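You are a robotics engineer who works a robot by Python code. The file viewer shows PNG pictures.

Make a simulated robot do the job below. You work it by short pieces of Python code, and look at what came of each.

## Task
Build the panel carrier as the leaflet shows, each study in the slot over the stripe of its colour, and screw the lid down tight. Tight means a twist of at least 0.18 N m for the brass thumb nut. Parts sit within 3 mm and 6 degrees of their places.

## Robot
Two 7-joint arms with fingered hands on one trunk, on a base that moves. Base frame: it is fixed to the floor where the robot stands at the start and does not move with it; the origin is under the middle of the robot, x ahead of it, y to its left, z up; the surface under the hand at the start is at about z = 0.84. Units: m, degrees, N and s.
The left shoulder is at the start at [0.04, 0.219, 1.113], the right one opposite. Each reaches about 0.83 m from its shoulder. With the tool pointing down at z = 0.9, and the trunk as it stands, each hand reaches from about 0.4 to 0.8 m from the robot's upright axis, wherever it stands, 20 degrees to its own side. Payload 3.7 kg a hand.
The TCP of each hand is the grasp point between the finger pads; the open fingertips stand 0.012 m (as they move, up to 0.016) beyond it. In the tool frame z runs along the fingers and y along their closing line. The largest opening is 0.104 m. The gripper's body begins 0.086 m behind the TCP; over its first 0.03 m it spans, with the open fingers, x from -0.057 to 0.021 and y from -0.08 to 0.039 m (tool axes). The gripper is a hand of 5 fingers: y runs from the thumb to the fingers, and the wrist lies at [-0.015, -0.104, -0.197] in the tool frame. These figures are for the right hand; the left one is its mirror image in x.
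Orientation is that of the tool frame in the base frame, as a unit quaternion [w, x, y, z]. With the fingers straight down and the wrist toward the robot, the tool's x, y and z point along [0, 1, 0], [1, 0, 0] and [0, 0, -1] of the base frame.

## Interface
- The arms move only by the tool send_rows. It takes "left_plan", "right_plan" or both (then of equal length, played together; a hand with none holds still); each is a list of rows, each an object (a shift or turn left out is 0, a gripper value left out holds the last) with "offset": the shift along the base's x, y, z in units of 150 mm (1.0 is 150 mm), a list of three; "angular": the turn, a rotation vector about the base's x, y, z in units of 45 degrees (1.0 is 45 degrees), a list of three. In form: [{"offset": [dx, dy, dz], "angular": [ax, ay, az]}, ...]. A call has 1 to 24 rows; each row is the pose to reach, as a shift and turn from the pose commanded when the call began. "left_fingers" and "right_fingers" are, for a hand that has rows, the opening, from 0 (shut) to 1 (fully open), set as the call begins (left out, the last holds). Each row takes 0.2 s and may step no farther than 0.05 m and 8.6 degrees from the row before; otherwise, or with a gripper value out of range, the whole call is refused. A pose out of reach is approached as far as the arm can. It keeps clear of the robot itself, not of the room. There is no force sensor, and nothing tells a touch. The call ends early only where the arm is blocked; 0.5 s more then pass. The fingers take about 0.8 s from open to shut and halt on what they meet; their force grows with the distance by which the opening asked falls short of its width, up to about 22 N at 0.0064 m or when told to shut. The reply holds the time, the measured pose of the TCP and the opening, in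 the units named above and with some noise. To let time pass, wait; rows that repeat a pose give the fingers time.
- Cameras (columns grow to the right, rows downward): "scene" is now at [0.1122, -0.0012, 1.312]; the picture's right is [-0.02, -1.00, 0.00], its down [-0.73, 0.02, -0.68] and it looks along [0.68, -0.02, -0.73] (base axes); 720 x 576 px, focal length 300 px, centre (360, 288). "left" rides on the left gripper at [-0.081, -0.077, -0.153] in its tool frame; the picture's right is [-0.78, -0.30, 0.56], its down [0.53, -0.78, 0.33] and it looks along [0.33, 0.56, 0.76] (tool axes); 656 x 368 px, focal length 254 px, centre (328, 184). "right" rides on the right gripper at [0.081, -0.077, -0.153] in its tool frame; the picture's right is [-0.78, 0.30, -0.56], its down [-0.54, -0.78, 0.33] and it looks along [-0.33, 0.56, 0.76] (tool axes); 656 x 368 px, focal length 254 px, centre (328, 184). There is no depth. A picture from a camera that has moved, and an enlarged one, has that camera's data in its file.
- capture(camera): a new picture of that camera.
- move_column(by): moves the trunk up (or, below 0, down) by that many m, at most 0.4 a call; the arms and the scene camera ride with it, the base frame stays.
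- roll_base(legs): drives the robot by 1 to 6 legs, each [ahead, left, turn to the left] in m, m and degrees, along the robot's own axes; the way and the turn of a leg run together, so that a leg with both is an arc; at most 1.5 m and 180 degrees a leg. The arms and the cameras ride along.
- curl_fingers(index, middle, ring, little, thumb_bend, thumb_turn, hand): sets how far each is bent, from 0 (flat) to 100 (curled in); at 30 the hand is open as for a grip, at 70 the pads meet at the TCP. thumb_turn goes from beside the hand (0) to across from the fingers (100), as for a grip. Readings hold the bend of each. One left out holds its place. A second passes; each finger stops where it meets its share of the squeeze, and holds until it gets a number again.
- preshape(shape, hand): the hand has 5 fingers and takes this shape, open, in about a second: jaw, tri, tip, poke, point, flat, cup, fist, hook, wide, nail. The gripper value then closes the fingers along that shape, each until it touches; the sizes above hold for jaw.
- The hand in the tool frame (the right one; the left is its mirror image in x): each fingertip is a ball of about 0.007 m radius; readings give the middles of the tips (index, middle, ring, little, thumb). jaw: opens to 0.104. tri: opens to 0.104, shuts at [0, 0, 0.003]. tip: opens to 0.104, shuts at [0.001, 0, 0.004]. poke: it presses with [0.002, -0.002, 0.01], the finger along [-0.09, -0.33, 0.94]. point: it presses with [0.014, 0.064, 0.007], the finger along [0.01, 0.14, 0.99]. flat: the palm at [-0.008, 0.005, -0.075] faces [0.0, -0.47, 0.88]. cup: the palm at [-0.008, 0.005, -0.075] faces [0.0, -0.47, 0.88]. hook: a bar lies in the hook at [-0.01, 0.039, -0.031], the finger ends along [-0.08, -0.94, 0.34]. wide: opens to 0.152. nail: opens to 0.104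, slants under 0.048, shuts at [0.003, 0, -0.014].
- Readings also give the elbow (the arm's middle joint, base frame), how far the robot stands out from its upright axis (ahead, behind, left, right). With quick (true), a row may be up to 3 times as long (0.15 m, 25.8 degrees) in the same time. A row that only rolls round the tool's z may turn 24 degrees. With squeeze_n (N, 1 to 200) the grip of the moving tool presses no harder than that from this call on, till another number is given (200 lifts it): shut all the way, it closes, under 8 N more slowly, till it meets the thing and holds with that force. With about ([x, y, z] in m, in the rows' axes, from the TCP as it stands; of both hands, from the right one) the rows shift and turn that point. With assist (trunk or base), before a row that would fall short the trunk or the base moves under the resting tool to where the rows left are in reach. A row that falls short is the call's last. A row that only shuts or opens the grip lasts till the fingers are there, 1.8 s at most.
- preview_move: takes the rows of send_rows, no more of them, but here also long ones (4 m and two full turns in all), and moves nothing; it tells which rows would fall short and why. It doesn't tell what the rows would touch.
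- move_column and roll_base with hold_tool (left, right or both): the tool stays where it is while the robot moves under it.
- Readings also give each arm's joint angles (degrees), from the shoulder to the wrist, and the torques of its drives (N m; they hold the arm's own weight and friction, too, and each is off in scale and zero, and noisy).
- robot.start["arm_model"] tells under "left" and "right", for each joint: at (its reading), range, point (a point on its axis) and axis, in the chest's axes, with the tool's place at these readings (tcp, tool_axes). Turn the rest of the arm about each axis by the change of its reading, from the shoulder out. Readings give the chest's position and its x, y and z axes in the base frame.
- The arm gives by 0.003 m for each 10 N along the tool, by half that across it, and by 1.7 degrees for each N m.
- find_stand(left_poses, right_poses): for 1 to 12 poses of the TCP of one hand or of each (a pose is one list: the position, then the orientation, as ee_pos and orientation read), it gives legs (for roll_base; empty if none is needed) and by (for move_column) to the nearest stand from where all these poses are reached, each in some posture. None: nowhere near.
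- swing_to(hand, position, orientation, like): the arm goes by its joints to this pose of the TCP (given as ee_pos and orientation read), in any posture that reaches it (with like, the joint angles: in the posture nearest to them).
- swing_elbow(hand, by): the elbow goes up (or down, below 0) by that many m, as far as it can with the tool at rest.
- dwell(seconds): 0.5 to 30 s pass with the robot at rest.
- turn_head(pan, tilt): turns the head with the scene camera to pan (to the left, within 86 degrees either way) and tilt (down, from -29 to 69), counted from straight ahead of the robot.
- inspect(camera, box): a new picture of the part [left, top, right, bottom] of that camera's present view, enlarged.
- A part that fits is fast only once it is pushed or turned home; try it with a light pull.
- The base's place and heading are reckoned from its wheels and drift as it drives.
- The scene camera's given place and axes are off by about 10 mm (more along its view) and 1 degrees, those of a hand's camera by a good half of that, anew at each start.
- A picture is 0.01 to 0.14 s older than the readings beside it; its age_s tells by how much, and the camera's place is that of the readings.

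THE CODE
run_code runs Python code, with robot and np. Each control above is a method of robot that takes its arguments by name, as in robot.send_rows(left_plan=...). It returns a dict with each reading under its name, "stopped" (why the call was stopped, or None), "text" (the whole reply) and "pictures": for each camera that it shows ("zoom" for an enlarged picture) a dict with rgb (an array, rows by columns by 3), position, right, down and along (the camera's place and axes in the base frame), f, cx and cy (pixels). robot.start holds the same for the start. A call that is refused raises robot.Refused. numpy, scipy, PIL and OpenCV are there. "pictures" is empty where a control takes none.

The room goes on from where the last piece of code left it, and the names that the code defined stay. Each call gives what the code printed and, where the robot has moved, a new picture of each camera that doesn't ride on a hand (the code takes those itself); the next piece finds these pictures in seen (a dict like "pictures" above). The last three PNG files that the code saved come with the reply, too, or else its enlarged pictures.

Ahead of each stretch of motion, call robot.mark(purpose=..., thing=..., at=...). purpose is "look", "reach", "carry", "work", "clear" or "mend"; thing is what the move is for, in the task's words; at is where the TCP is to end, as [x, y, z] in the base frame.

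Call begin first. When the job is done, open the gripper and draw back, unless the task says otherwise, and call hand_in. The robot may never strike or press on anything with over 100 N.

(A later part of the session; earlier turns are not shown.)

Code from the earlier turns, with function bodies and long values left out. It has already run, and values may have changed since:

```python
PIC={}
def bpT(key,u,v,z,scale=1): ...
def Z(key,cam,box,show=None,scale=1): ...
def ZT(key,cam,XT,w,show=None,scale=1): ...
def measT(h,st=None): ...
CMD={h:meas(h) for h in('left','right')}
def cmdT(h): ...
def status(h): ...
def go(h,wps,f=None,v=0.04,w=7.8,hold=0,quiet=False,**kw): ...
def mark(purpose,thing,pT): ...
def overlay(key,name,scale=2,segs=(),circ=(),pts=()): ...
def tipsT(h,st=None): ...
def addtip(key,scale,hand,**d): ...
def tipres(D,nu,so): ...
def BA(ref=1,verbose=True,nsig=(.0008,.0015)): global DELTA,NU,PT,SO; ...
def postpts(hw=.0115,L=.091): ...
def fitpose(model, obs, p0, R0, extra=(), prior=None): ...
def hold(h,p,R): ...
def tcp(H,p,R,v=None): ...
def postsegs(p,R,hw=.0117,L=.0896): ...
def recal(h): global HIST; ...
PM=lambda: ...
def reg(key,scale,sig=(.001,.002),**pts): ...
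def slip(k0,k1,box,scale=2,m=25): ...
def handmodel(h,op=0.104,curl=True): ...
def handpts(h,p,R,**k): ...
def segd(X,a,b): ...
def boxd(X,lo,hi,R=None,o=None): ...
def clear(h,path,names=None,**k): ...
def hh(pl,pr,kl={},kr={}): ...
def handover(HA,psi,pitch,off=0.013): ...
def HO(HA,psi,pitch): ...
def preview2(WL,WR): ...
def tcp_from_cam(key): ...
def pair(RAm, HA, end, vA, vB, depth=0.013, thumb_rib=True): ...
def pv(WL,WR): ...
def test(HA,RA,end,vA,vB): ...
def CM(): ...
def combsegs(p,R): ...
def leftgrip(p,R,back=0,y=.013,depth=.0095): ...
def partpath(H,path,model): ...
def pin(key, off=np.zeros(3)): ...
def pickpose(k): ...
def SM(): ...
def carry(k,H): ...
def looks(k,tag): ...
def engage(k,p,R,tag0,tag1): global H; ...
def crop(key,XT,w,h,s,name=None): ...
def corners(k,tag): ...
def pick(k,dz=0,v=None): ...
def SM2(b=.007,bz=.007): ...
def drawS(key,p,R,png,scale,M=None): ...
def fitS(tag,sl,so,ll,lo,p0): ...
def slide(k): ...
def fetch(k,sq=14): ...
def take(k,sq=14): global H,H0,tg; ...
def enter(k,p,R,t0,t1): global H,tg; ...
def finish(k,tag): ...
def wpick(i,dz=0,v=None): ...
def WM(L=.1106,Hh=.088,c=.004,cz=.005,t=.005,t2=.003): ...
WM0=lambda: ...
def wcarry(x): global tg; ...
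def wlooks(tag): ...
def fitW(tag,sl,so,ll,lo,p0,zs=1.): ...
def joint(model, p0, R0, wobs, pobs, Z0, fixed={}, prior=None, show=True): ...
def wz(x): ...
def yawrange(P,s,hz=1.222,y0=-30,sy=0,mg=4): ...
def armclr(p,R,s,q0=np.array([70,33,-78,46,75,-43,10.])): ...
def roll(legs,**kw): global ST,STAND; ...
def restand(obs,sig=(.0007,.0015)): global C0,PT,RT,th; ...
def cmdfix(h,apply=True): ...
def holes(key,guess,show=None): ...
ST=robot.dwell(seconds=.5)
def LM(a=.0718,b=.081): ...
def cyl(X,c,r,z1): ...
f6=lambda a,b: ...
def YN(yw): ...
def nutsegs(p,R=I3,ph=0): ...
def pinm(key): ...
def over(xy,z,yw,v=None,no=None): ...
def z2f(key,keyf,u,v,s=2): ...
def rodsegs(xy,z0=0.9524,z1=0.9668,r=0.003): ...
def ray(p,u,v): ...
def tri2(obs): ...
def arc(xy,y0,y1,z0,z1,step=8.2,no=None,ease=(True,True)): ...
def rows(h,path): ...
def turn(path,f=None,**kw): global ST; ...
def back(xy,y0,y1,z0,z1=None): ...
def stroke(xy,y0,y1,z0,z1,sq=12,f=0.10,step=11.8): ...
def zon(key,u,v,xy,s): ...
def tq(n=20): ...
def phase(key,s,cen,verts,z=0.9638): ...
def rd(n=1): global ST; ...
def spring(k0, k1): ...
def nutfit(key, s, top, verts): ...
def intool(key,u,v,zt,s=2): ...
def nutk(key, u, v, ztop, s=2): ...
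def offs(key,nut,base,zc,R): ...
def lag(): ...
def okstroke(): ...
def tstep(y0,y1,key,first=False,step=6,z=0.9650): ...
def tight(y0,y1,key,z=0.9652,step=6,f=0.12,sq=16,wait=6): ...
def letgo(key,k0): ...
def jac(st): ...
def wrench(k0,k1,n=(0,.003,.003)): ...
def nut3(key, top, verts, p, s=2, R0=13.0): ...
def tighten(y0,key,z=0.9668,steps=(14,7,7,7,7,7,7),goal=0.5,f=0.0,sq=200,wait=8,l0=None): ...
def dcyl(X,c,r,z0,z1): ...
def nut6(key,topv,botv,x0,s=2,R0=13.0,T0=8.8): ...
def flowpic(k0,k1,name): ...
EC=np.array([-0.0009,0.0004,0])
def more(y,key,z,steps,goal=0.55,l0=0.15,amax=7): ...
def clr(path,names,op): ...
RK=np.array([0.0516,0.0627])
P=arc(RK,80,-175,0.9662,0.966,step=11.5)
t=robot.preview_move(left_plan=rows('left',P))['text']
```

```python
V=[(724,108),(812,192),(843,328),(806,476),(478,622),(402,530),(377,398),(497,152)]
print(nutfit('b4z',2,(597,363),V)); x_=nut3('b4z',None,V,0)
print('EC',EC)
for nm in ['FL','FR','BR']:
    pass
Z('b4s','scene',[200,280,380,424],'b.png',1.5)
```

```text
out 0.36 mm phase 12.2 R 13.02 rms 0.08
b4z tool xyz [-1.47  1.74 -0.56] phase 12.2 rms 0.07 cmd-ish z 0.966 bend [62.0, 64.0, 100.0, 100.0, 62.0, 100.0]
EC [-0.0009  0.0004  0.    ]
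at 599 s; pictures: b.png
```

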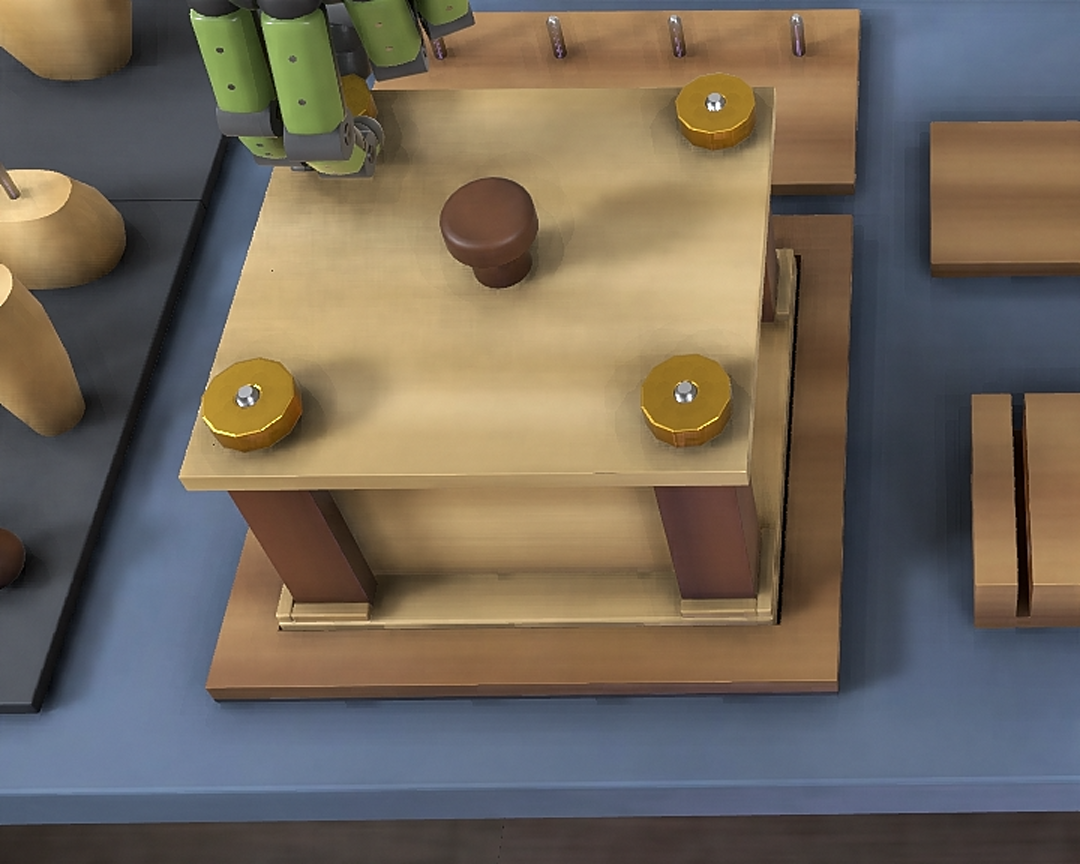

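```python
RK=np.array([0.0514,0.0623]); NO=np.array([-0.0004,0.002,0.0015])
back(RK,-175,80,0.9665,0.9672)
stroke(RK,80,-175,0.9672,0.9668,sq=9,f=0.15,step=12)
Z('b5z','left',[295,200,365,245],'a.png',2)
if okstroke():
    back(RK,-175,80,0.9668,0.9668)
    stroke(RK,80,-175,0.9668,0.9663,sq=9,f=0.15,step=12)
    print(okstroke(),ST['left_fingertips'])
    Z('b6z','left',[295,200,365,245],'b.png',2)
```

```text
left T [0.0511 0.0594 0.9674] ypr [80.3 -1.4 -0.4] err mm [ 0.4 -1.   0.2] deg [ 0.08 -0.43  0.32] open 0.0399 q [98.0, 24.4, -111.1, 94.0, 75.8, -104.5, 148.4] t 603.6
left T [0.0534 0.0607 0.9665] ypr [-175.    -1.2   -0.4] err mm [-0.1 -1.4 -0.3] deg [ 0.38  0.08 -0.01] open 0.0197 q [90.4, 19.0, -104.7, 48.7, 121.4, -111.4, -144.0] t 609.9
  torque [14.79, 0.34, 4.29, -1.06, 0.68, -0.88, 0.02]
left T [0.0505 0.0603 0.9662] ypr [80.2 -1.4 -0.5] err mm [-0.2 -0.1 -0.6] deg [ 0.06 -0.54  0.2 ] open 0.039 q [98.6, 24.3, -112.1, 94.2, 76.3, -103.6, 148.6] t 614.5
left T [0.053  0.0624 0.9659] ypr [-174.9   -1.7   -0.1] err mm [-0.4  0.3 -0.4] deg [0.02 0.52 0.09] open 0.0197 q [90.3, 18.7, -105.5, 47.9, 122.0, -111.1, -144.8] t 620.4
  torque [15.83, 1.53, 3.91, -0.76, 0.22, -0.52, 0.11]
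True [[-0.0078, 0.0168, 0.0041], [0.0085, 0.0158, 0.0039], [0.0245, -0.0035, -0.0645], [0.0374, -0.0051, -0.0708], [-0.0003, -0.0169, 0.0031]]
at 620 s; pictures: scene, a.png, b.png
```

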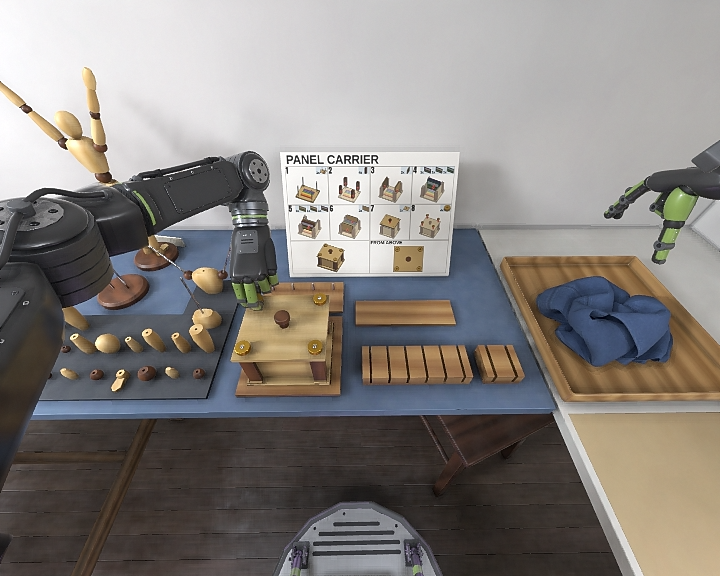

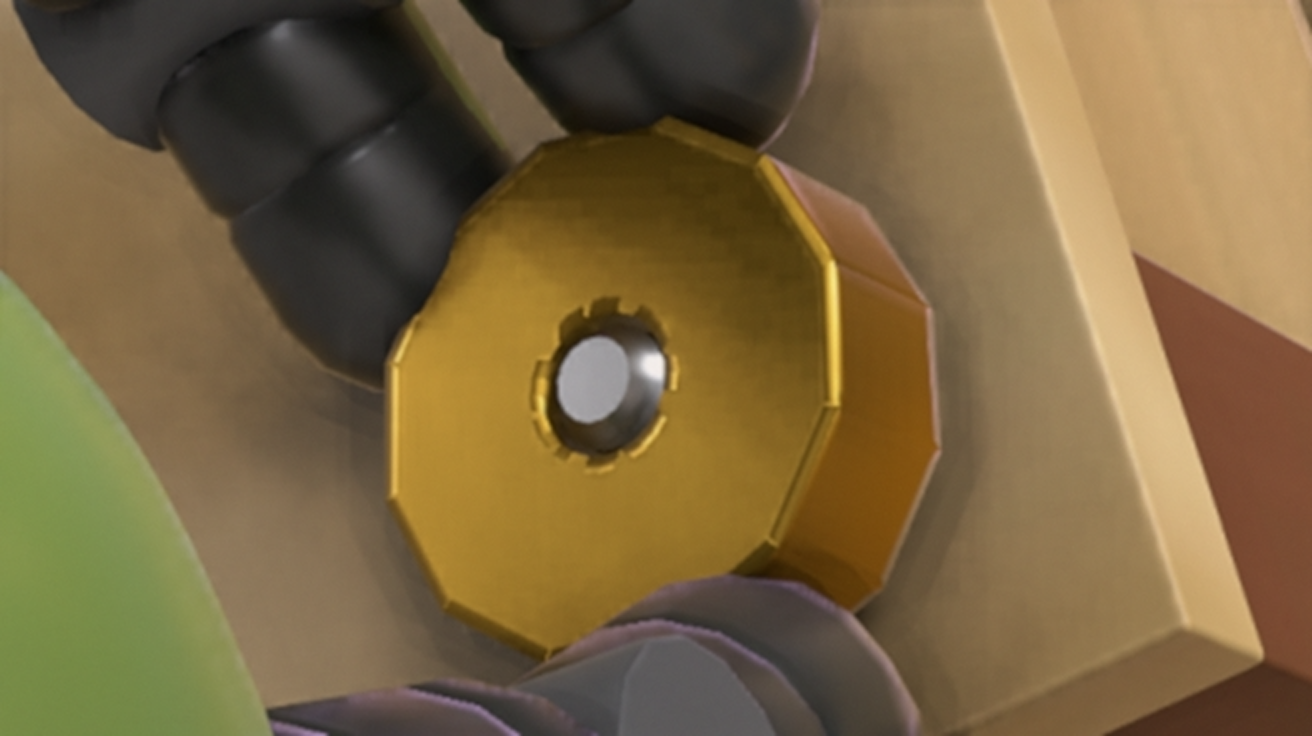

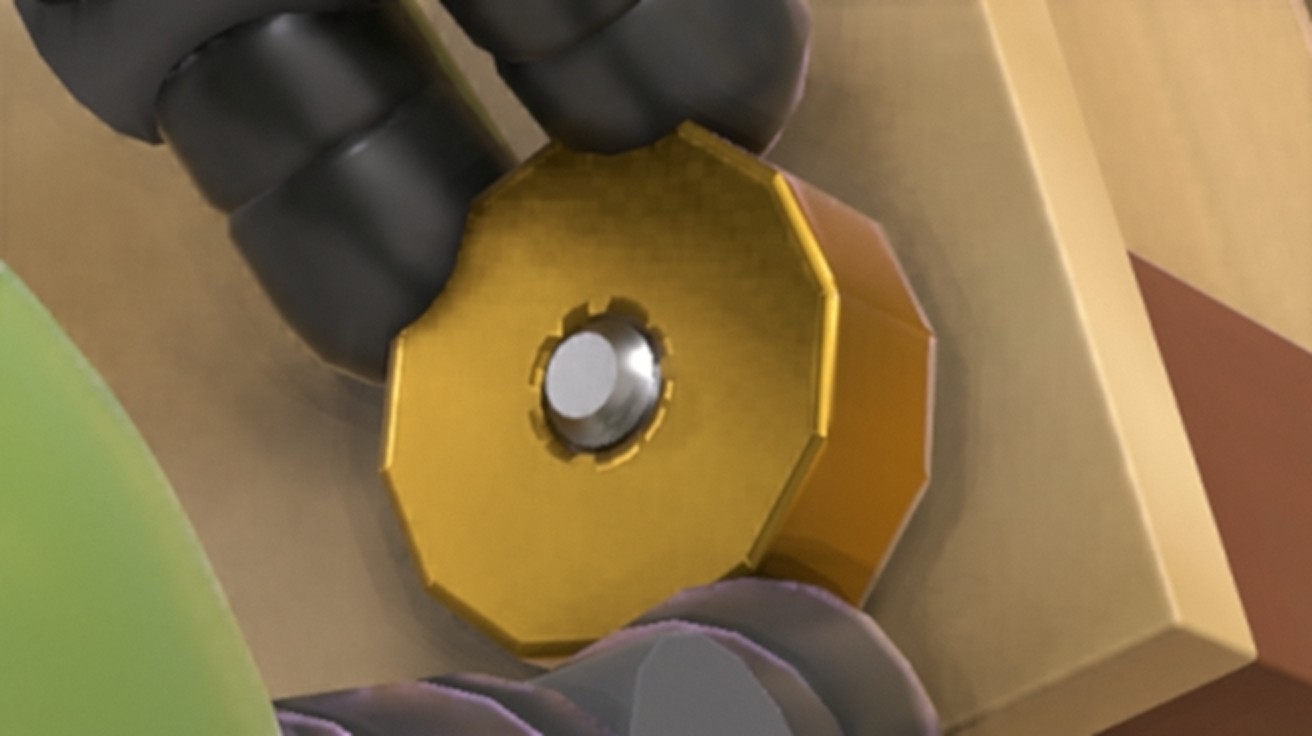

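```python
V5=[(668,117),(764,153),(837,260),(838,407),(777,545),(547,660),(444,610),(389,498),(388,362),(541,144)]
print(nutfit('b5z',2,(593,379),V5)); nut3('b5z',None,V5,0)
V6=[(688,121),(782,172),(837,290),(826,437),(754,566),(517,656),(427,590),(381,470),(394,338)]
print(nutfit('b6z',2,(581,374),V6)); x_=nut3('b6z',None,V6,0)
```

```text
out 0.96 mm phase 0.4 R 12.98 rms 0.15
b5z tool xyz [-0.53  1.64  0.94] phase 0.4 rms 0.14 cmd-ish z 0.9665 bend [62.0, 63.0, 100.0, 100.0, 62.0, 100.0]
out 1.76 mm phase 24.1 R 13.05 rms 0.13
b6z tool xyz [-0.1   2.    1.49] phase 24.1 rms 0.13 cmd-ish z 0.9659 bend [62.0, 63.0, 100.0, 100.0, 62.0, 100.0]
at 620 s; pictures: none, as the robot has not moved
```

```python
back(RK,-175,80,0.9663,0.9663)
stroke(RK,80,-175,0.9663,0.9659,sq=9,f=0.15,step=12)
print(okstroke(),ST['left_fingertips'])
Z('b7z','left',[295,200,365,245],'b.png',2)
```

```text
left T [0.0501 0.0612 0.9644] ypr [80.1 -1.5 -0.3] err mm [-0.5  0.8 -1.9] deg [ 0.22 -0.35  0.09] open 0.0407 q [97.8, 24.4, -111.1, 94.1, 75.6, -104.5, 148.4] t 625.0
left T [0.054  0.061  0.9663] ypr [-174.9   -1.6   -0.4] err mm [ 0.5 -1.1  0.4] deg [0.42 0.4  0.09] open 0.0149 q [89.8, 19.0, -103.7, 48.2, 120.6, -111.7, -144.0] t 630.9
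  torque [15.02, 1.0, 3.51, -1.13, 0.09, -0.94, 0.08]
True [[-0.0088, 0.0138, 0.0037], [0.0082, 0.0139, 0.0028], [0.0246, -0.0072, -0.0593], [0.0362, -0.0071, -0.0657], [0.0001, -0.0149, 0.0025]]
at 631 s; pictures: scene, b.png
```

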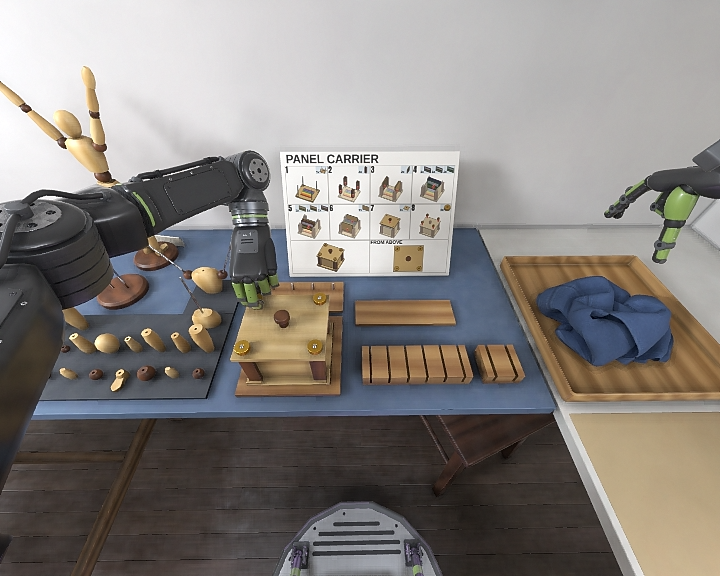

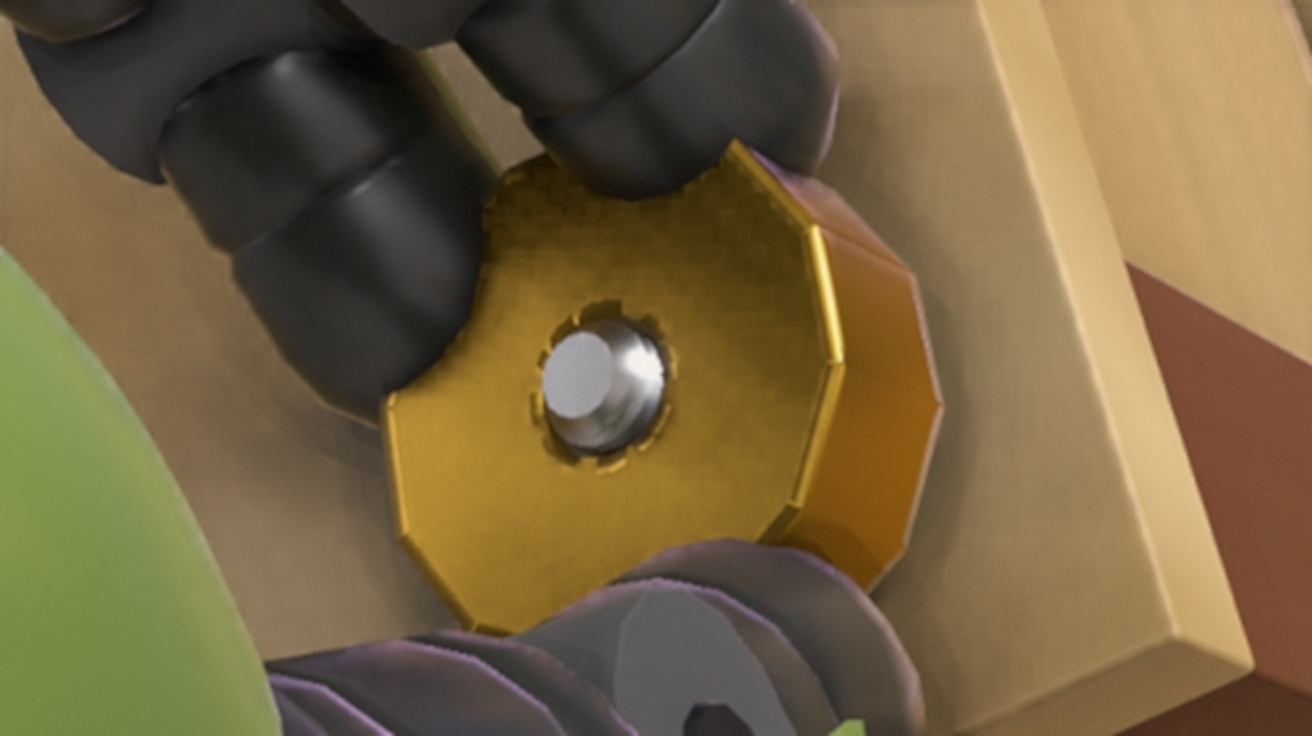

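```python
V7=[(738,140),(818,225),(845,364),(800,508),(474,630),(401,536),(385,400)]
print(nutfit('b7z',2,(577,374),V7)); x_=nut3('b7z',None,V7,0)
```

```text
out 2.31 mm phase 9.4 R 13.07 rms 0.12
b7z tool xyz [0.1  2.29 2.21] phase 9.3 rms 0.08 cmd-ish z 0.9663 bend [64.0, 65.0, 98.0, 99.0, 64.0, 100.0]
at 631 s; pictures: none, as the robot has not moved
```

```python
back(RK,-175,50,0.9661,0.9661)
print(ST['left_joint torques'],lag())
Z('b8z','left',[295,200,365,245],'b.png',2); Z('b8f','left',[0,0,656,368])
```

```text
left T [0.0492 0.06   0.9657] ypr [50.  -1.6 -0.4] err mm [-0.6 -1.  -0.4] deg [ 0.08 -0.53 -0.01] open 0.0421 q [98.5, 33.3, -110.9, 108.3, 60.1, -95.1, 127.4] t 635.3
[12.08, 1.01, 4.88, -0.58, -0.85, -0.58, 0.04] (np.float64(-0.01330528993473787), array([-0.6203, -0.9789, -0.4   ]))
at 635 s; pictures: scene, b.png
```

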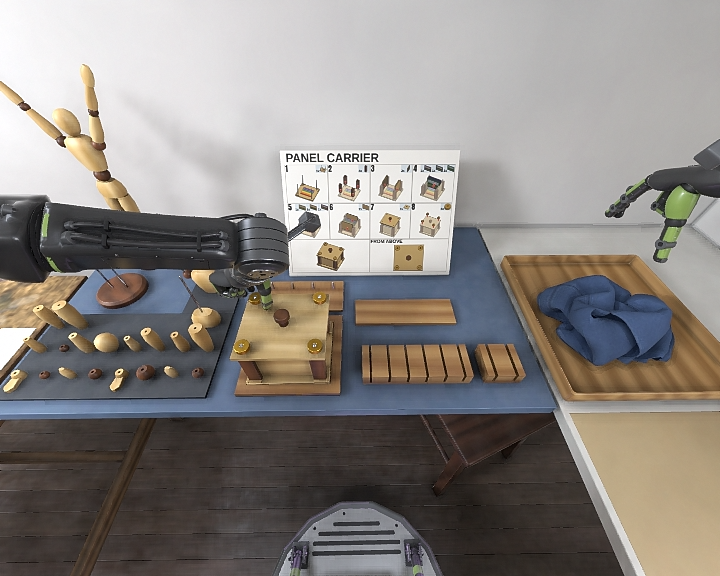

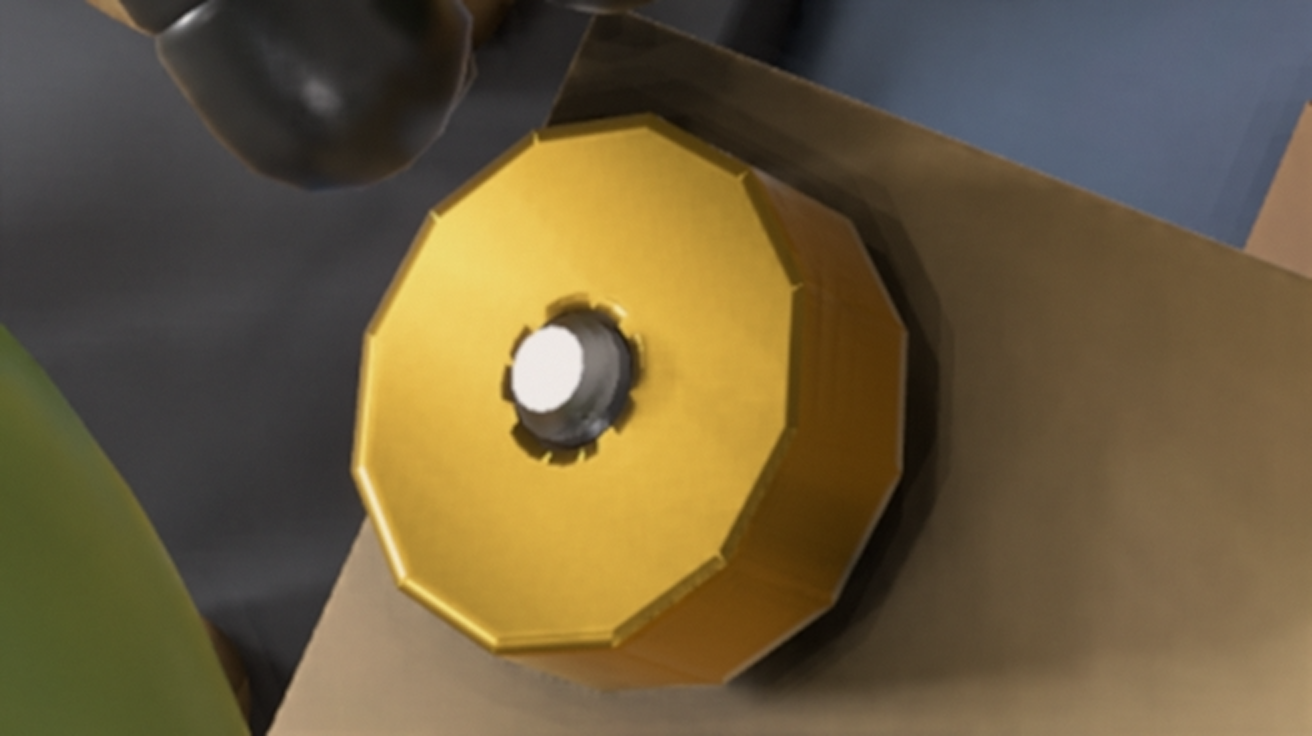

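```python
V8=[(650,114),(747,170),(803,286),(797,430),(726,563),(617,646),(494,653),(398,587),(353,468),(366,333),(431,211),(534,131)]
print(nutfit('b8z',2,(547,368),V8)); x_=nut3('b8z',None,V8,0)
c,Rc=cmdT('left'); m,Rm=measT('left')
print('cmd',(c+Rc@(x_[:3]*1e-3+EC)),'meas',(m+Rm@(x_[:3]*1e-3+EC)), 'RK',RK)
# compare protrusions of the three seated nuts in earlier hand pictures
print([ (k) for k in PIC if k.startswith('q') and k.endswith('z')])
```

```text
out 2.08 mm phase 10.0 R 13.05 rms 0.07
b8z tool xyz [0.98 2.66 0.83] phase 10.0 rms 0.07 cmd-ish z 0.9657 bend [54.0, 54.0, 95.0, 96.0, 53.0, 100.0]
cmd [0.0517 0.0634 0.9653] meas [0.0511 0.0624 0.965 ] RK [0.0514 0.0623]
['q2z', 'q4z', 'q5z', 'q6z', 'q7z', 'q8z', 'q9z', 'q10z', 'q11z', 'q12z', 'q13z', 'q14z', 'q15z', 'q16z', 'q17z', 'q18z', 'q19z', 'q20z']
at 635 s; pictures: none, as the robot has not moved
```

```python
RK=np.array([0.0514,0.0626]); no2=np.array([-0.0003,0.003,0.0015])+EC; zg=0.9663
NO=np.array([-0.0006,0.0025,0.0015])
stroke(RK,50,-40,zg,zg,sq=9,f=0.15,step=12)
y=-40
def info():
    t=np.array(ST['left_fingertips'])*1000; l,e=lag(); a=t[0,1]-t[1,1]; gap=(t[0,1]+t[1,1])/2-t[4,1]
    print('   yaw',y,'lag %.2f'%l,'asym %.1f gap %.1f thumb x %.1f'%(a,gap,t[4,0]),'tq',ST['left_joint torques'],ST['left_bend']); return l,a,gap,e
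l,a,gap,e=info()
while l<0.4 and abs(a)<4 and gap>27 and y>-125:
    turn(arc(RK,y,y-18,zg,zg,step=6.1,ease=(False,False))); y-=18
    l,a,gap,e=info()
Z('b9z','left',[295,200,365,245],'b.png',2); Z('b9f','left',[0,0,656,368])
```

```text
left T [0.0506 0.0633 0.9657] ypr [-40.   -1.1  -0.3] err mm [ 0.7 -1.4 -0.6] deg [-0.11  0.29 -0.02] open 0.0194 q [107.5, 55.0, -123.3, 108.3, 82.7, -31.8, 17.4] t 638.2
  torque [10.36, -0.4, 6.15, -0.79, -0.11, 0.65, 0.01]
   yaw -40 lag -0.02 asym -1.1 gap 30.9 thumb x -0.3 tq [10.36, -0.4, 6.15, -0.79, -0.11, 0.65, 0.01] [63.0, 63.0, 100.0, 100.0, 63.0, 100.0]
left T [0.0512 0.0635 0.9656] ypr [-57.9  -1.4  -0.3] err mm [ 0.6 -1.6 -0.7] deg [-0.31  0.21  0.12] open 0.0194 q [100.8, 55.3, -115.7, 100.3, 109.3, -36.0, -24.6] t 639.3
   yaw -58 lag 0.12 asym -1.6 gap 31.1 thumb x -0.3 tq [11.51, 0.52, 6.08, -0.49, -0.04, 0.68, 0.11] [63.0, 63.0, 100.0, 100.0, 63.0, 100.0]
left T [0.0506 0.0634 0.9648] ypr [-76.   -1.2  -0.4] err mm [-0.8 -1.8 -1.5] deg [-0.09  0.42  0.02] open 0.0194 q [93.7, 52.6, -106.1, 90.7, 122.8, -49.5, -52.8] t 640.3
   yaw -76 lag 0.02 asym -0.1 gap 30.4 thumb x -0.8 tq [11.54, 0.56, 6.32, -0.79, 0.34, 0.67, 0.06] [63.0, 63.0, 100.0, 100.0, 63.0, 100.0]
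left T [0.0511 0.0633 0.9647] ypr [-93.8  -1.2  -0.5] err mm [-1.1 -1.8 -1.6] deg [0.01 0.47 0.18] open 0.0194 q [91.3, 47.4, -102.8, 80.8, 130.2, -63.3, -73.4] t 641.2
   yaw -94 lag 0.18 asym -0.1 gap 30.4 thumb x -0.8 tq [12.71, 0.81, 6.06, -0.32, 0.71, 0.26, 0.02] [63.0, 63.0, 100.0, 100.0, 63.0, 100.0]
left T [0.0526 0.0645 0.9643] ypr [-111.8   -1.3   -0.3] err mm [-0.3 -0.3 -2. ] deg [0.03 0.28 0.16] open 0.0194 q [88.8, 41.1, -99.3, 70.6, 131.7, -77.7, -90.2] t 642.3
   yaw -112 lag 0.16 asym -0.1 gap 30.4 thumb x -0.8 tq [14.53, 1.52, 6.5, -0.86, 0.66, 0.54, -0.02] [63.0, 63.0, 100.0, 100.0, 63.0, 100.0]
left T [0.053  0.0641 0.9645] ypr [-130.    -1.2   -0.2] err mm [-0.5 -0.  -1.8] deg [ 0.12  0.17 -0.01] open 0.0186 q [88.8, 33.9, -99.8, 61.3, 131.3, -90.2, -105.9] t 643.5
   yaw -130 lag -0.01 asym 0.0 gap 33.4 thumb x -1.1 tq [15.06, 1.65, 5.66, -0.53, 0.87, 0.17, 0.04] [63.0, 63.0, 100.0, 100.0, 63.0, 100.0]
at 644 s; pictures: scene, b.png
```

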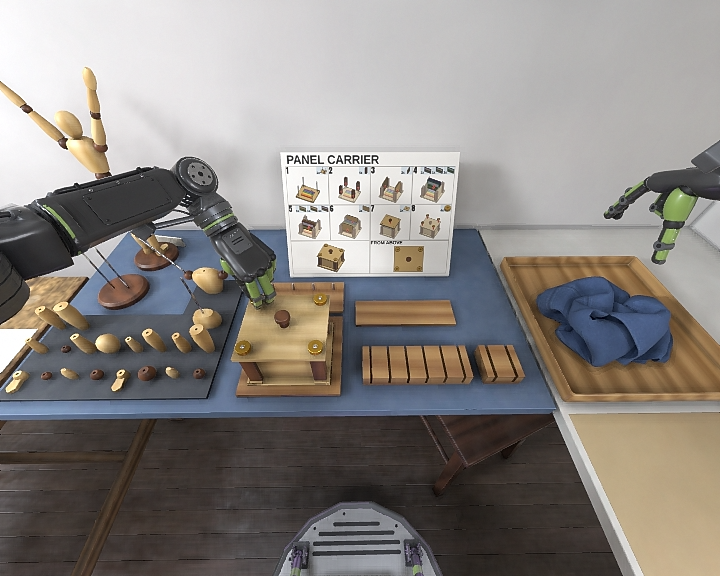

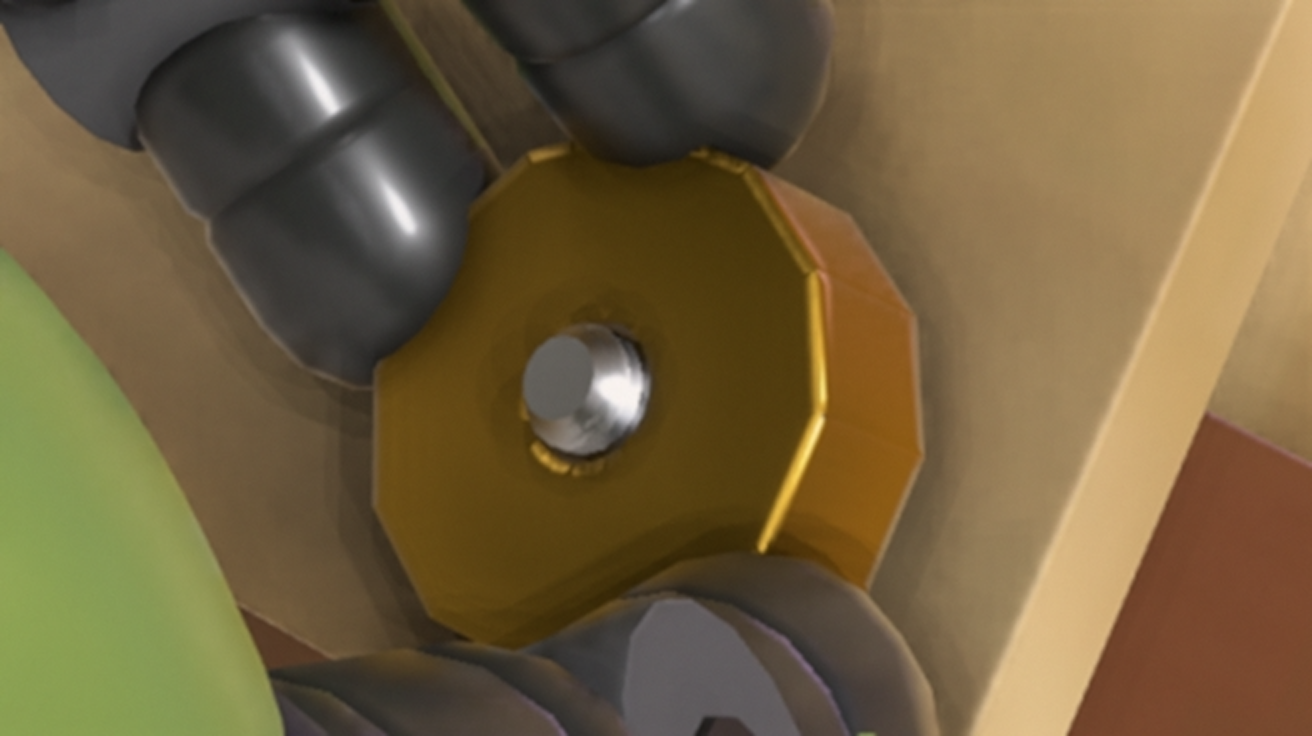

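```python
V9=[(752,166),(822,272),(828,415),(766,552),(428,614),(374,503),(374,367),(528,153)]
print(nutfit('b9z',2,(558,378),V9)); x_=nut3('b9z',None,V9,0)
c,Rc=cmdT('left'); m,Rm=measT('left')
print('cmd',(c+Rc@(x_[:3]*1e-3+EC)),'meas',(m+Rm@(x_[:3]*1e-3+EC)), 'RK',RK)
print(ST['left_fingertips'])
ZT('b9s','scene',(RK[0]+.002,RK[1],0.962),50,'c.png',1.5)
```

```text
out 2.65 mm phase 15.2 R 13.17 rms 0.13
b9z tool xyz [-0.15  1.22  0.06] phase 15.2 rms 0.13 cmd-ish z 0.9645 bend [63.0, 63.0, 100.0, 100.0, 63.0, 100.0]
cmd [0.0516 0.0636 0.9663] meas [0.0512 0.0636 0.9645] RK [0.0514 0.0626]
[[-0.0098, 0.0164, 0.0032], [0.0092, 0.0164, 0.0026], [0.025, -0.0053, -0.0657], [0.0372, -0.0049, -0.0705], [-0.0011, -0.017, 0.0034]]
at 644 s; pictures: c.png
```

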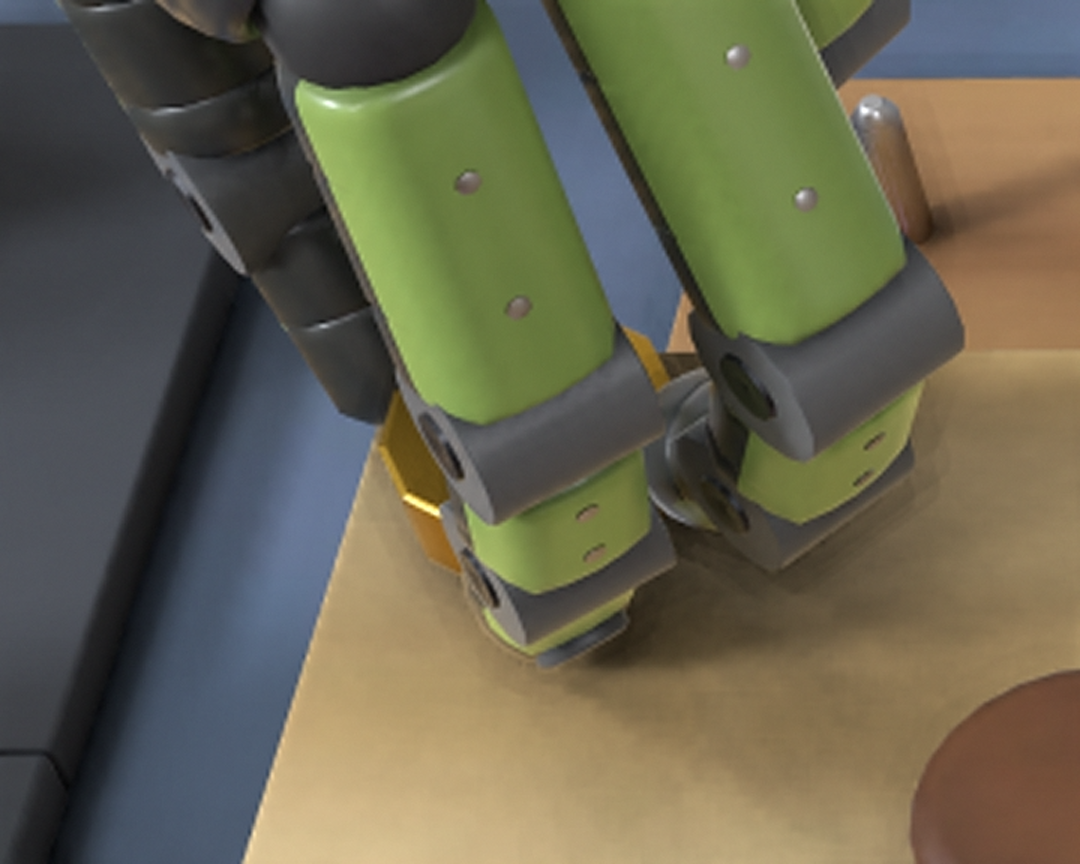

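```python
zg=0.9668
l,a,gap,e=info()
while l<0.4 and abs(a)<4 and gap>27 and y>-174:
    turn(arc(RK,y,y-15,CMD['left'][0][2],zg,step=5.1,ease=(False,False))); y-=15
    l,a,gap,e=info()
Z('b10z','left',[295,200,365,245],'b.png',2); Z('b10f','left',[0,0,656,368])
```

```text
yaw -130 lag -0.01 asym 0.0 gap 33.4 thumb x -1.1 tq [15.06, 1.65, 5.66, -0.53, 0.87, 0.17, 0.04] [63.0, 63.0, 100.0, 100.0, 63.0, 100.0]
left T [0.0532 0.0629 0.966 ] ypr [-145.    -1.3   -0.4] err mm [-0.6 -0.7 -0.8] deg [ 0.22  0.33 -0.04] open 0.0172 q [88.2, 28.0, -99.3, 54.3, 128.0, -100.0, -118.5] t 644.6
   yaw -145 lag -0.04 asym -1.1 gap 32.9 thumb x -1.1 tq [15.19, 0.56, 5.11, -0.74, 0.78, 0.0, -0.01] [63.0, 63.0, 100.0, 100.0, 64.0, 100.0]
left T [0.0541 0.0627 0.9666] ypr [-159.9   -1.5   -0.4] err mm [ 0.1 -0.2 -0.2] deg [0.27 0.41 0.06] open 0.0175 q [89.7, 22.7, -102.7, 49.7, 126.0, -106.9, -131.7] t 645.7
   yaw -160 lag 0.06 asym 0.8 gap 33.8 thumb x -1.1 tq [15.03, 1.09, 3.88, -1.05, 0.32, -0.63, 0.01] [62.0, 64.0, 100.0, 100.0, 63.0, 100.0]
left T [0.0543 0.0608 0.9665] ypr [-174.6   -1.4   -0.3] err mm [ 0.3 -1.4 -0.3] deg [0.24 0.26 0.34] open 0.0173 q [89.8, 19.0, -103.2, 48.2, 120.4, -111.9, -143.7] t 646.8
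   yaw -175 lag 0.34 asym 3.5 gap 32.0 thumb x 0.2 tq [15.61, 1.97, 3.88, -0.99, -0.26, -0.74, 0.11] [61.0, 66.0, 100.0, 100.0, 63.0, 100.0]
at 647 s; pictures: scene, b.png
```

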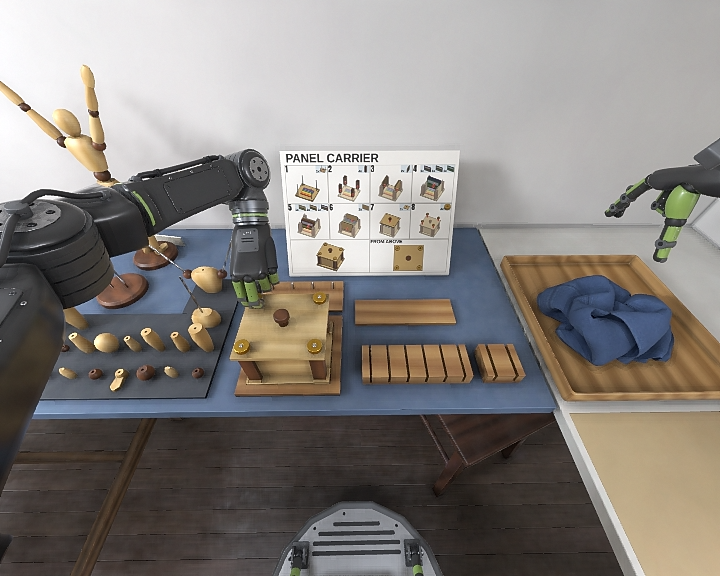

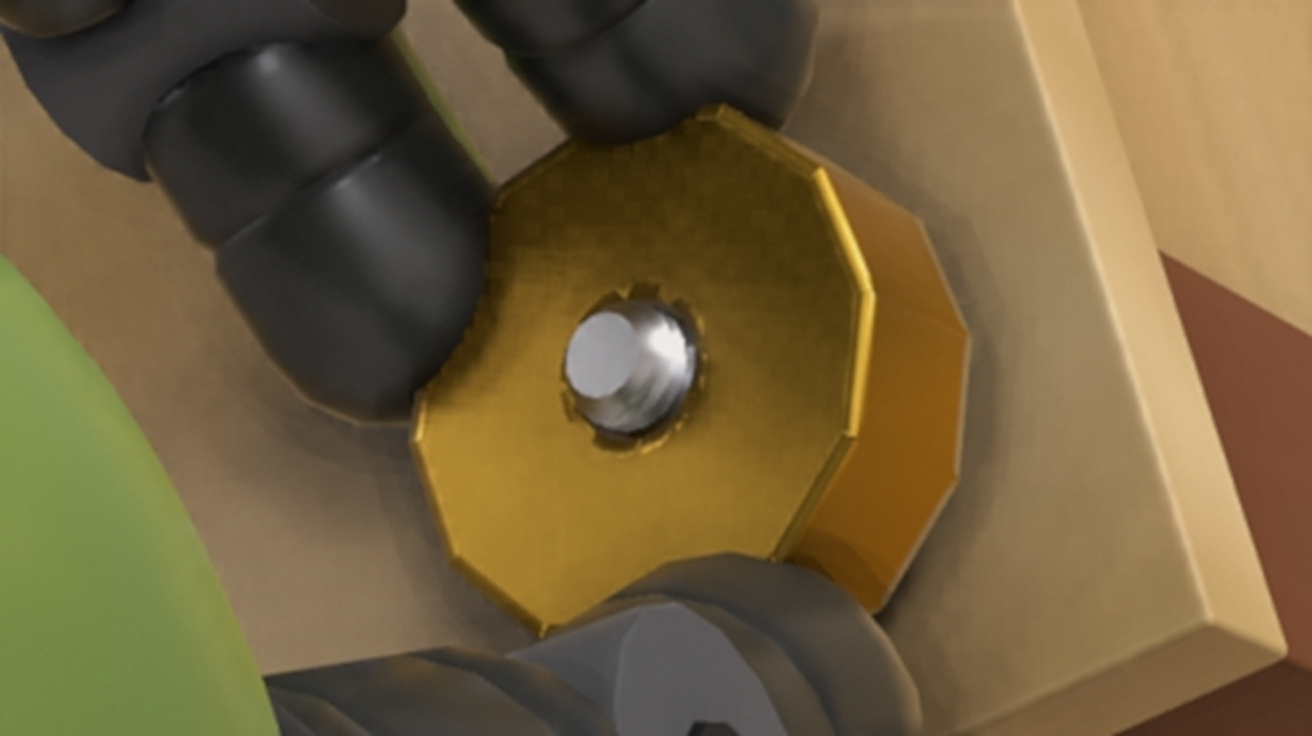

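```python
V10=[(724,102),(822,165),(876,290),(857,436),(542,636),(452,562),(412,440)]
print(nutfit('b10z',2,(600,354),V10)); nut3('b10z',None,V10,0)
turn([CMD['left']]*2+arc(RK,-175,-120,0.9668,0.9668,step=20),f=0.385,quick=True)
Z('b11z','left',[295,200,365,245],'b.png',2); Z('b11f','left',[0,0,656,368])
```

```text
out 2.82 mm phase 21.3 R 13.04 rms 0.11
b10z tool xyz [-1.96  1.86  1.57] phase 21.3 rms 0.07 cmd-ish z 0.9665 bend [61.0, 66.0, 100.0, 100.0, 63.0, 100.0]
left T [0.0539 0.0643 0.9655] ypr [-119.8   -1.1   -0.4] err mm [ 0.7 -0.2 -1.3] deg [0.31 0.33 0.22] open 0.0418 q [89.2, 37.6, -100.2, 66.3, 132.1, -83.2, -97.0] t 649.2
at 649 s; pictures: scene, b.png
```

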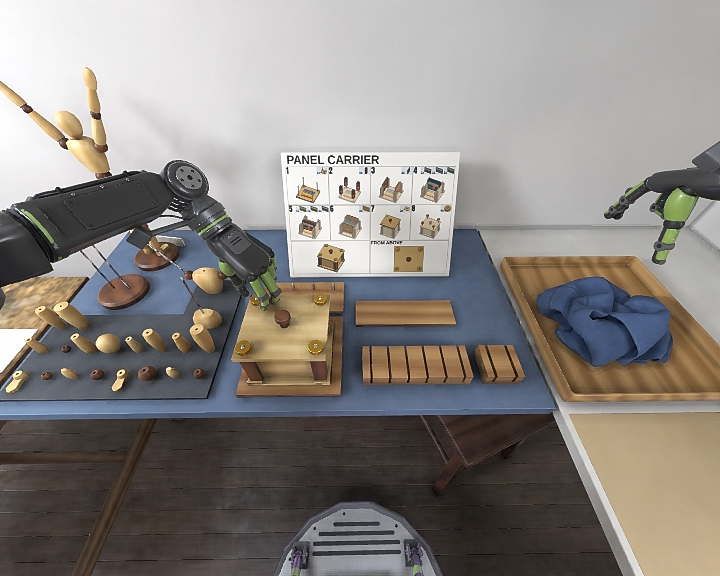

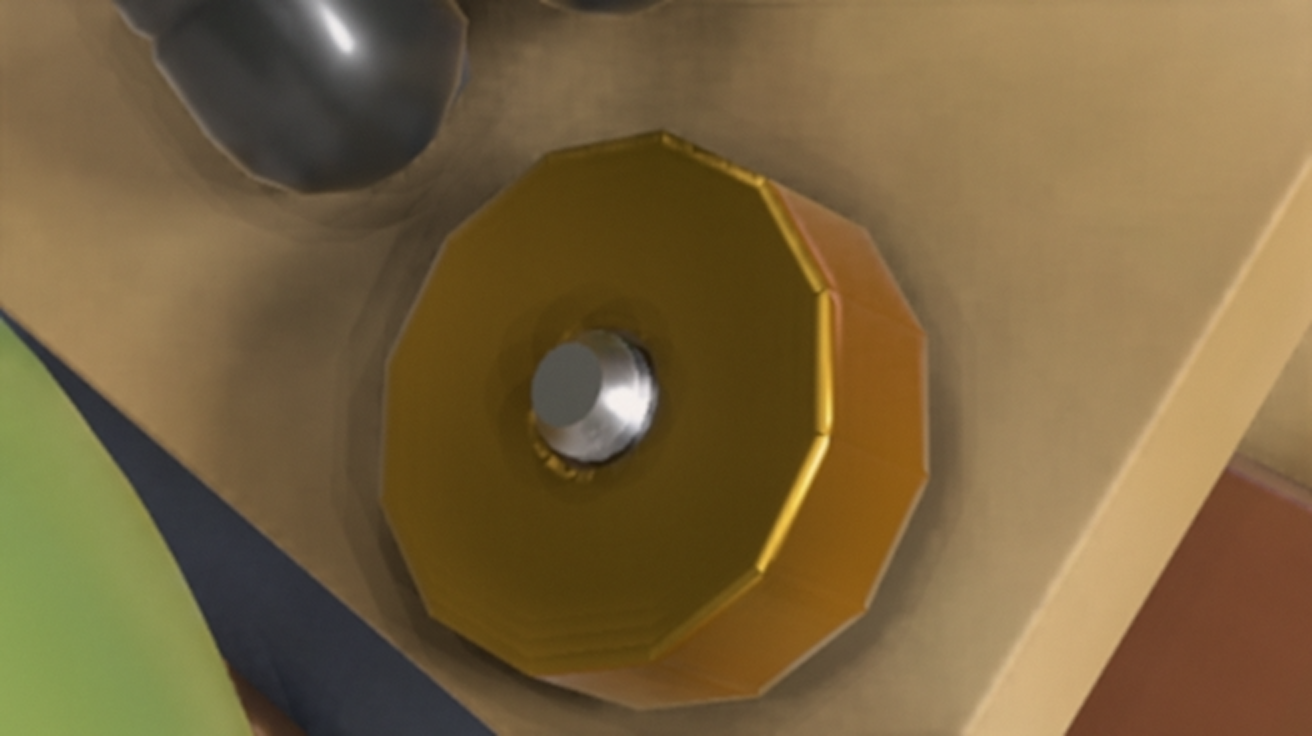

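```python
V11=[(664,129),(767,178),(833,289),(831,436),(764,573),(651,661),(526,673),(428,613),(381,500),(386,364),(447,236),(545,154)]
print(nutfit('b11z',2,(566,384),V11)); x_=nut3('b11z',None,V11,0)
c,Rc=cmdT('left'); m,Rm=measT('left')
k=(c+Rc@(x_[:3]*1e-3+EC)); km=(m+Rm@(x_[:3]*1e-3+EC)); print('cmd',k,'meas',km, 'RK',RK)
RK=(k[:2]+km[:2])/2; no2=np.array([-0.0003,0.003,0.0015])+EC
zg=0.9668
print(RK,zg,over(RK,zg,-120,no=no2)[0],c)
y=tighten(-120,'b12',z=zg,steps=(12,7,6,6,5,5),goal=0.68,wait=7,l0=0.12)
```

```text
out 2.63 mm phase 22.7 R 13.09 rms 0.10
b11z tool xyz [0.22 1.34 1.2 ] phase 22.7 rms 0.1 cmd-ish z 0.9655 bend [55.0, 54.0, 95.0, 96.0, 54.0, 100.0]
cmd [0.0517 0.0633 0.9656] meas [0.0524 0.0631 0.9643] RK [0.0514 0.0626]
[0.0521 0.0632] 0.9668 (np.float64(0.05481722742825656), np.float64(0.06558825542691774), 0.9668) [0.0532 0.0645 0.9668]
left T [0.0558 0.0635 0.9653] ypr [-131.8   -1.3   -0.4] err mm [ 0.6 -1.5 -1.5] deg [0.22 0.35 0.23] open 0.0187 q [88.4, 32.8, -99.1, 59.5, 130.5, -92.0, -107.4] t 651.6
   yaw -132 lag 0.11 asym 5.5 gap 29.9 thumb x -1.7 tq [13.97, 1.64, 4.8, -0.22, 0.81, -1.47, 0.17] [60.0, 64.0, 100.0, 100.0, 64.0, 100.0]
left T [0.0565 0.0634 0.9651] ypr [-138.8   -1.4   -0.4] err mm [ 1.1 -1.2 -1.7] deg [0.15 0.45 0.23] open 0.0176 q [88.2, 30.0, -98.8, 56.2, 129.2, -96.6, -113.3] t 652.5
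   yaw -139 lag 0.11 asym 4.8 gap 29.6 thumb x -1.9 tq [13.72, 1.17, 4.33, -0.12, 0.7, -1.5, 0.06] [61.0, 64.0, 100.0, 100.0, 65.0, 100.0]
left T [0.0564 0.063  0.965 ] ypr [-144.4   -1.5   -0.4] err mm [ 0.9 -1.2 -1.8] deg [0.19 0.5  0.57] open 0.0177 q [89.9, 27.5, -102.3, 53.7, 130.6, -99.4, -118.8] t 653.4
   yaw -145 lag 0.45 asym 4.8 gap 30.2 thumb x -1.1 tq [14.02, 1.24, 4.08, -0.51, 0.59, -1.27, 0.04] [61.0, 64.0, 100.0, 100.0, 65.0, 100.0]
left T [0.0567 0.0619 0.9647] ypr [-150.7   -1.3   -0.3] err mm [ 1.1 -2.  -2.1] deg [0.27 0.22 0.29] open 0.0175 q [89.7, 25.5, -102.1, 51.7, 128.7, -102.7, -124.0] t 654.2
   yaw -151 lag 0.17 asym 5.4 gap 29.9 thumb x 0.6 tq [15.08, 1.95, 4.16, -1.03, 0.39, -2.1, 0.06] [60.0, 64.0, 100.0, 100.0, 65.0, 100.0]
left T [0.0556 0.0609 0.9662] ypr [-155.7   -1.5   -0.4] err mm [-0.  -2.6 -0.6] deg [0.3  0.44 0.26] open 0.0175 q [89.6, 23.7, -102.1, 50.1, 127.2, -105.3, -128.3] t 654.7
   yaw -156 lag 0.14 asym 5.4 gap 29.9 thumb x 0.6 tq [15.18, 1.5, 4.27, -1.02, 0.45, -1.84, 0.03] [60.0, 64.0, 100.0, 100.0, 65.0, 100.0]
left T [0.0558 0.0605 0.9662] ypr [-160.3   -1.7   -0.3] err mm [ 0.1 -2.7 -0.6] deg [0.1  0.56 0.7 ] open 0.0178 q [89.5, 22.2, -102.1, 48.7, 125.6, -107.5, -132.4] t 655.3
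   yaw -161 lag 0.58 asym 5.4 gap 29.9 thumb x 0.6 tq [15.61, 2.37, 3.96, -0.65, 0.16, -2.02, 0.09] [60.0, 64.0, 100.0, 100.0, 65.0, 100.0]
at 655 s; pictures: scene, a.png
```

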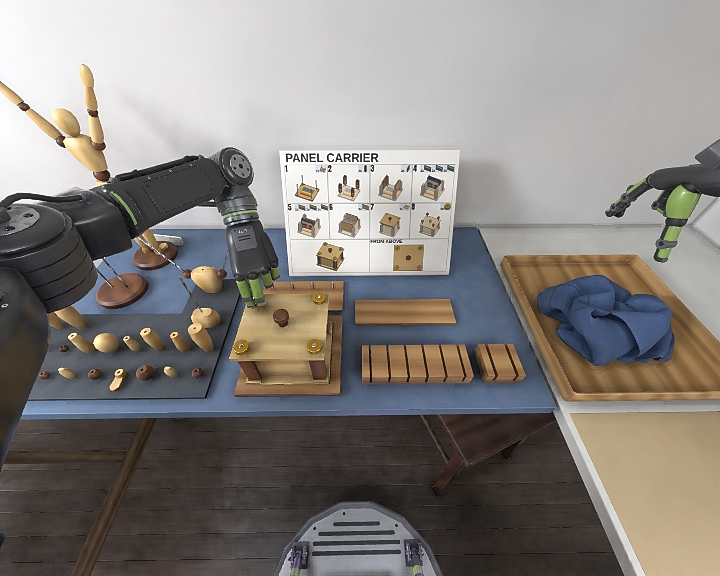

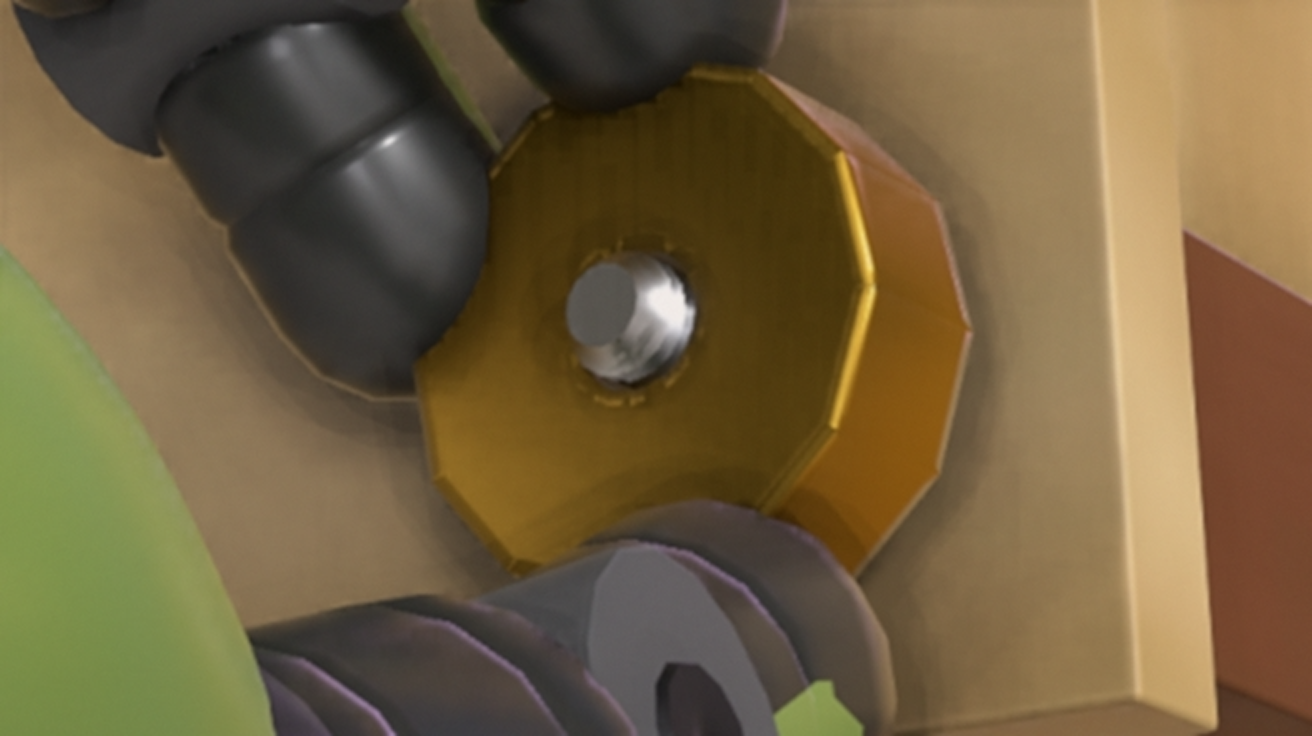

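```python
V12=[(762,68),(848,150),(876,286),(838,432),(513,577),(432,479),(540,109)]
print(nutfit('b12z',2,(601,305),V12)); x_=nut3('b12z',None,V12,0)
Z('b12s','scene',[200,280,380,424],'b.png',1.5)
print(ST['left_fingertips'])
```

```text
out 2.95 mm phase 26.1 R 13.16 rms 0.13
b12z tool xyz [-3.2   3.54  0.96] phase 26.0 rms 0.12 cmd-ish z 0.9662 bend [60.0, 64.0, 100.0, 100.0, 65.0, 100.0]
[[-0.0092, 0.0199, 0.0049], [0.0093, 0.0145, 0.0031], [0.0247, -0.004, -0.066], [0.0372, -0.0052, -0.0699], [0.0006, -0.0127, 0.0024]]
at 655 s; pictures: b.png
```

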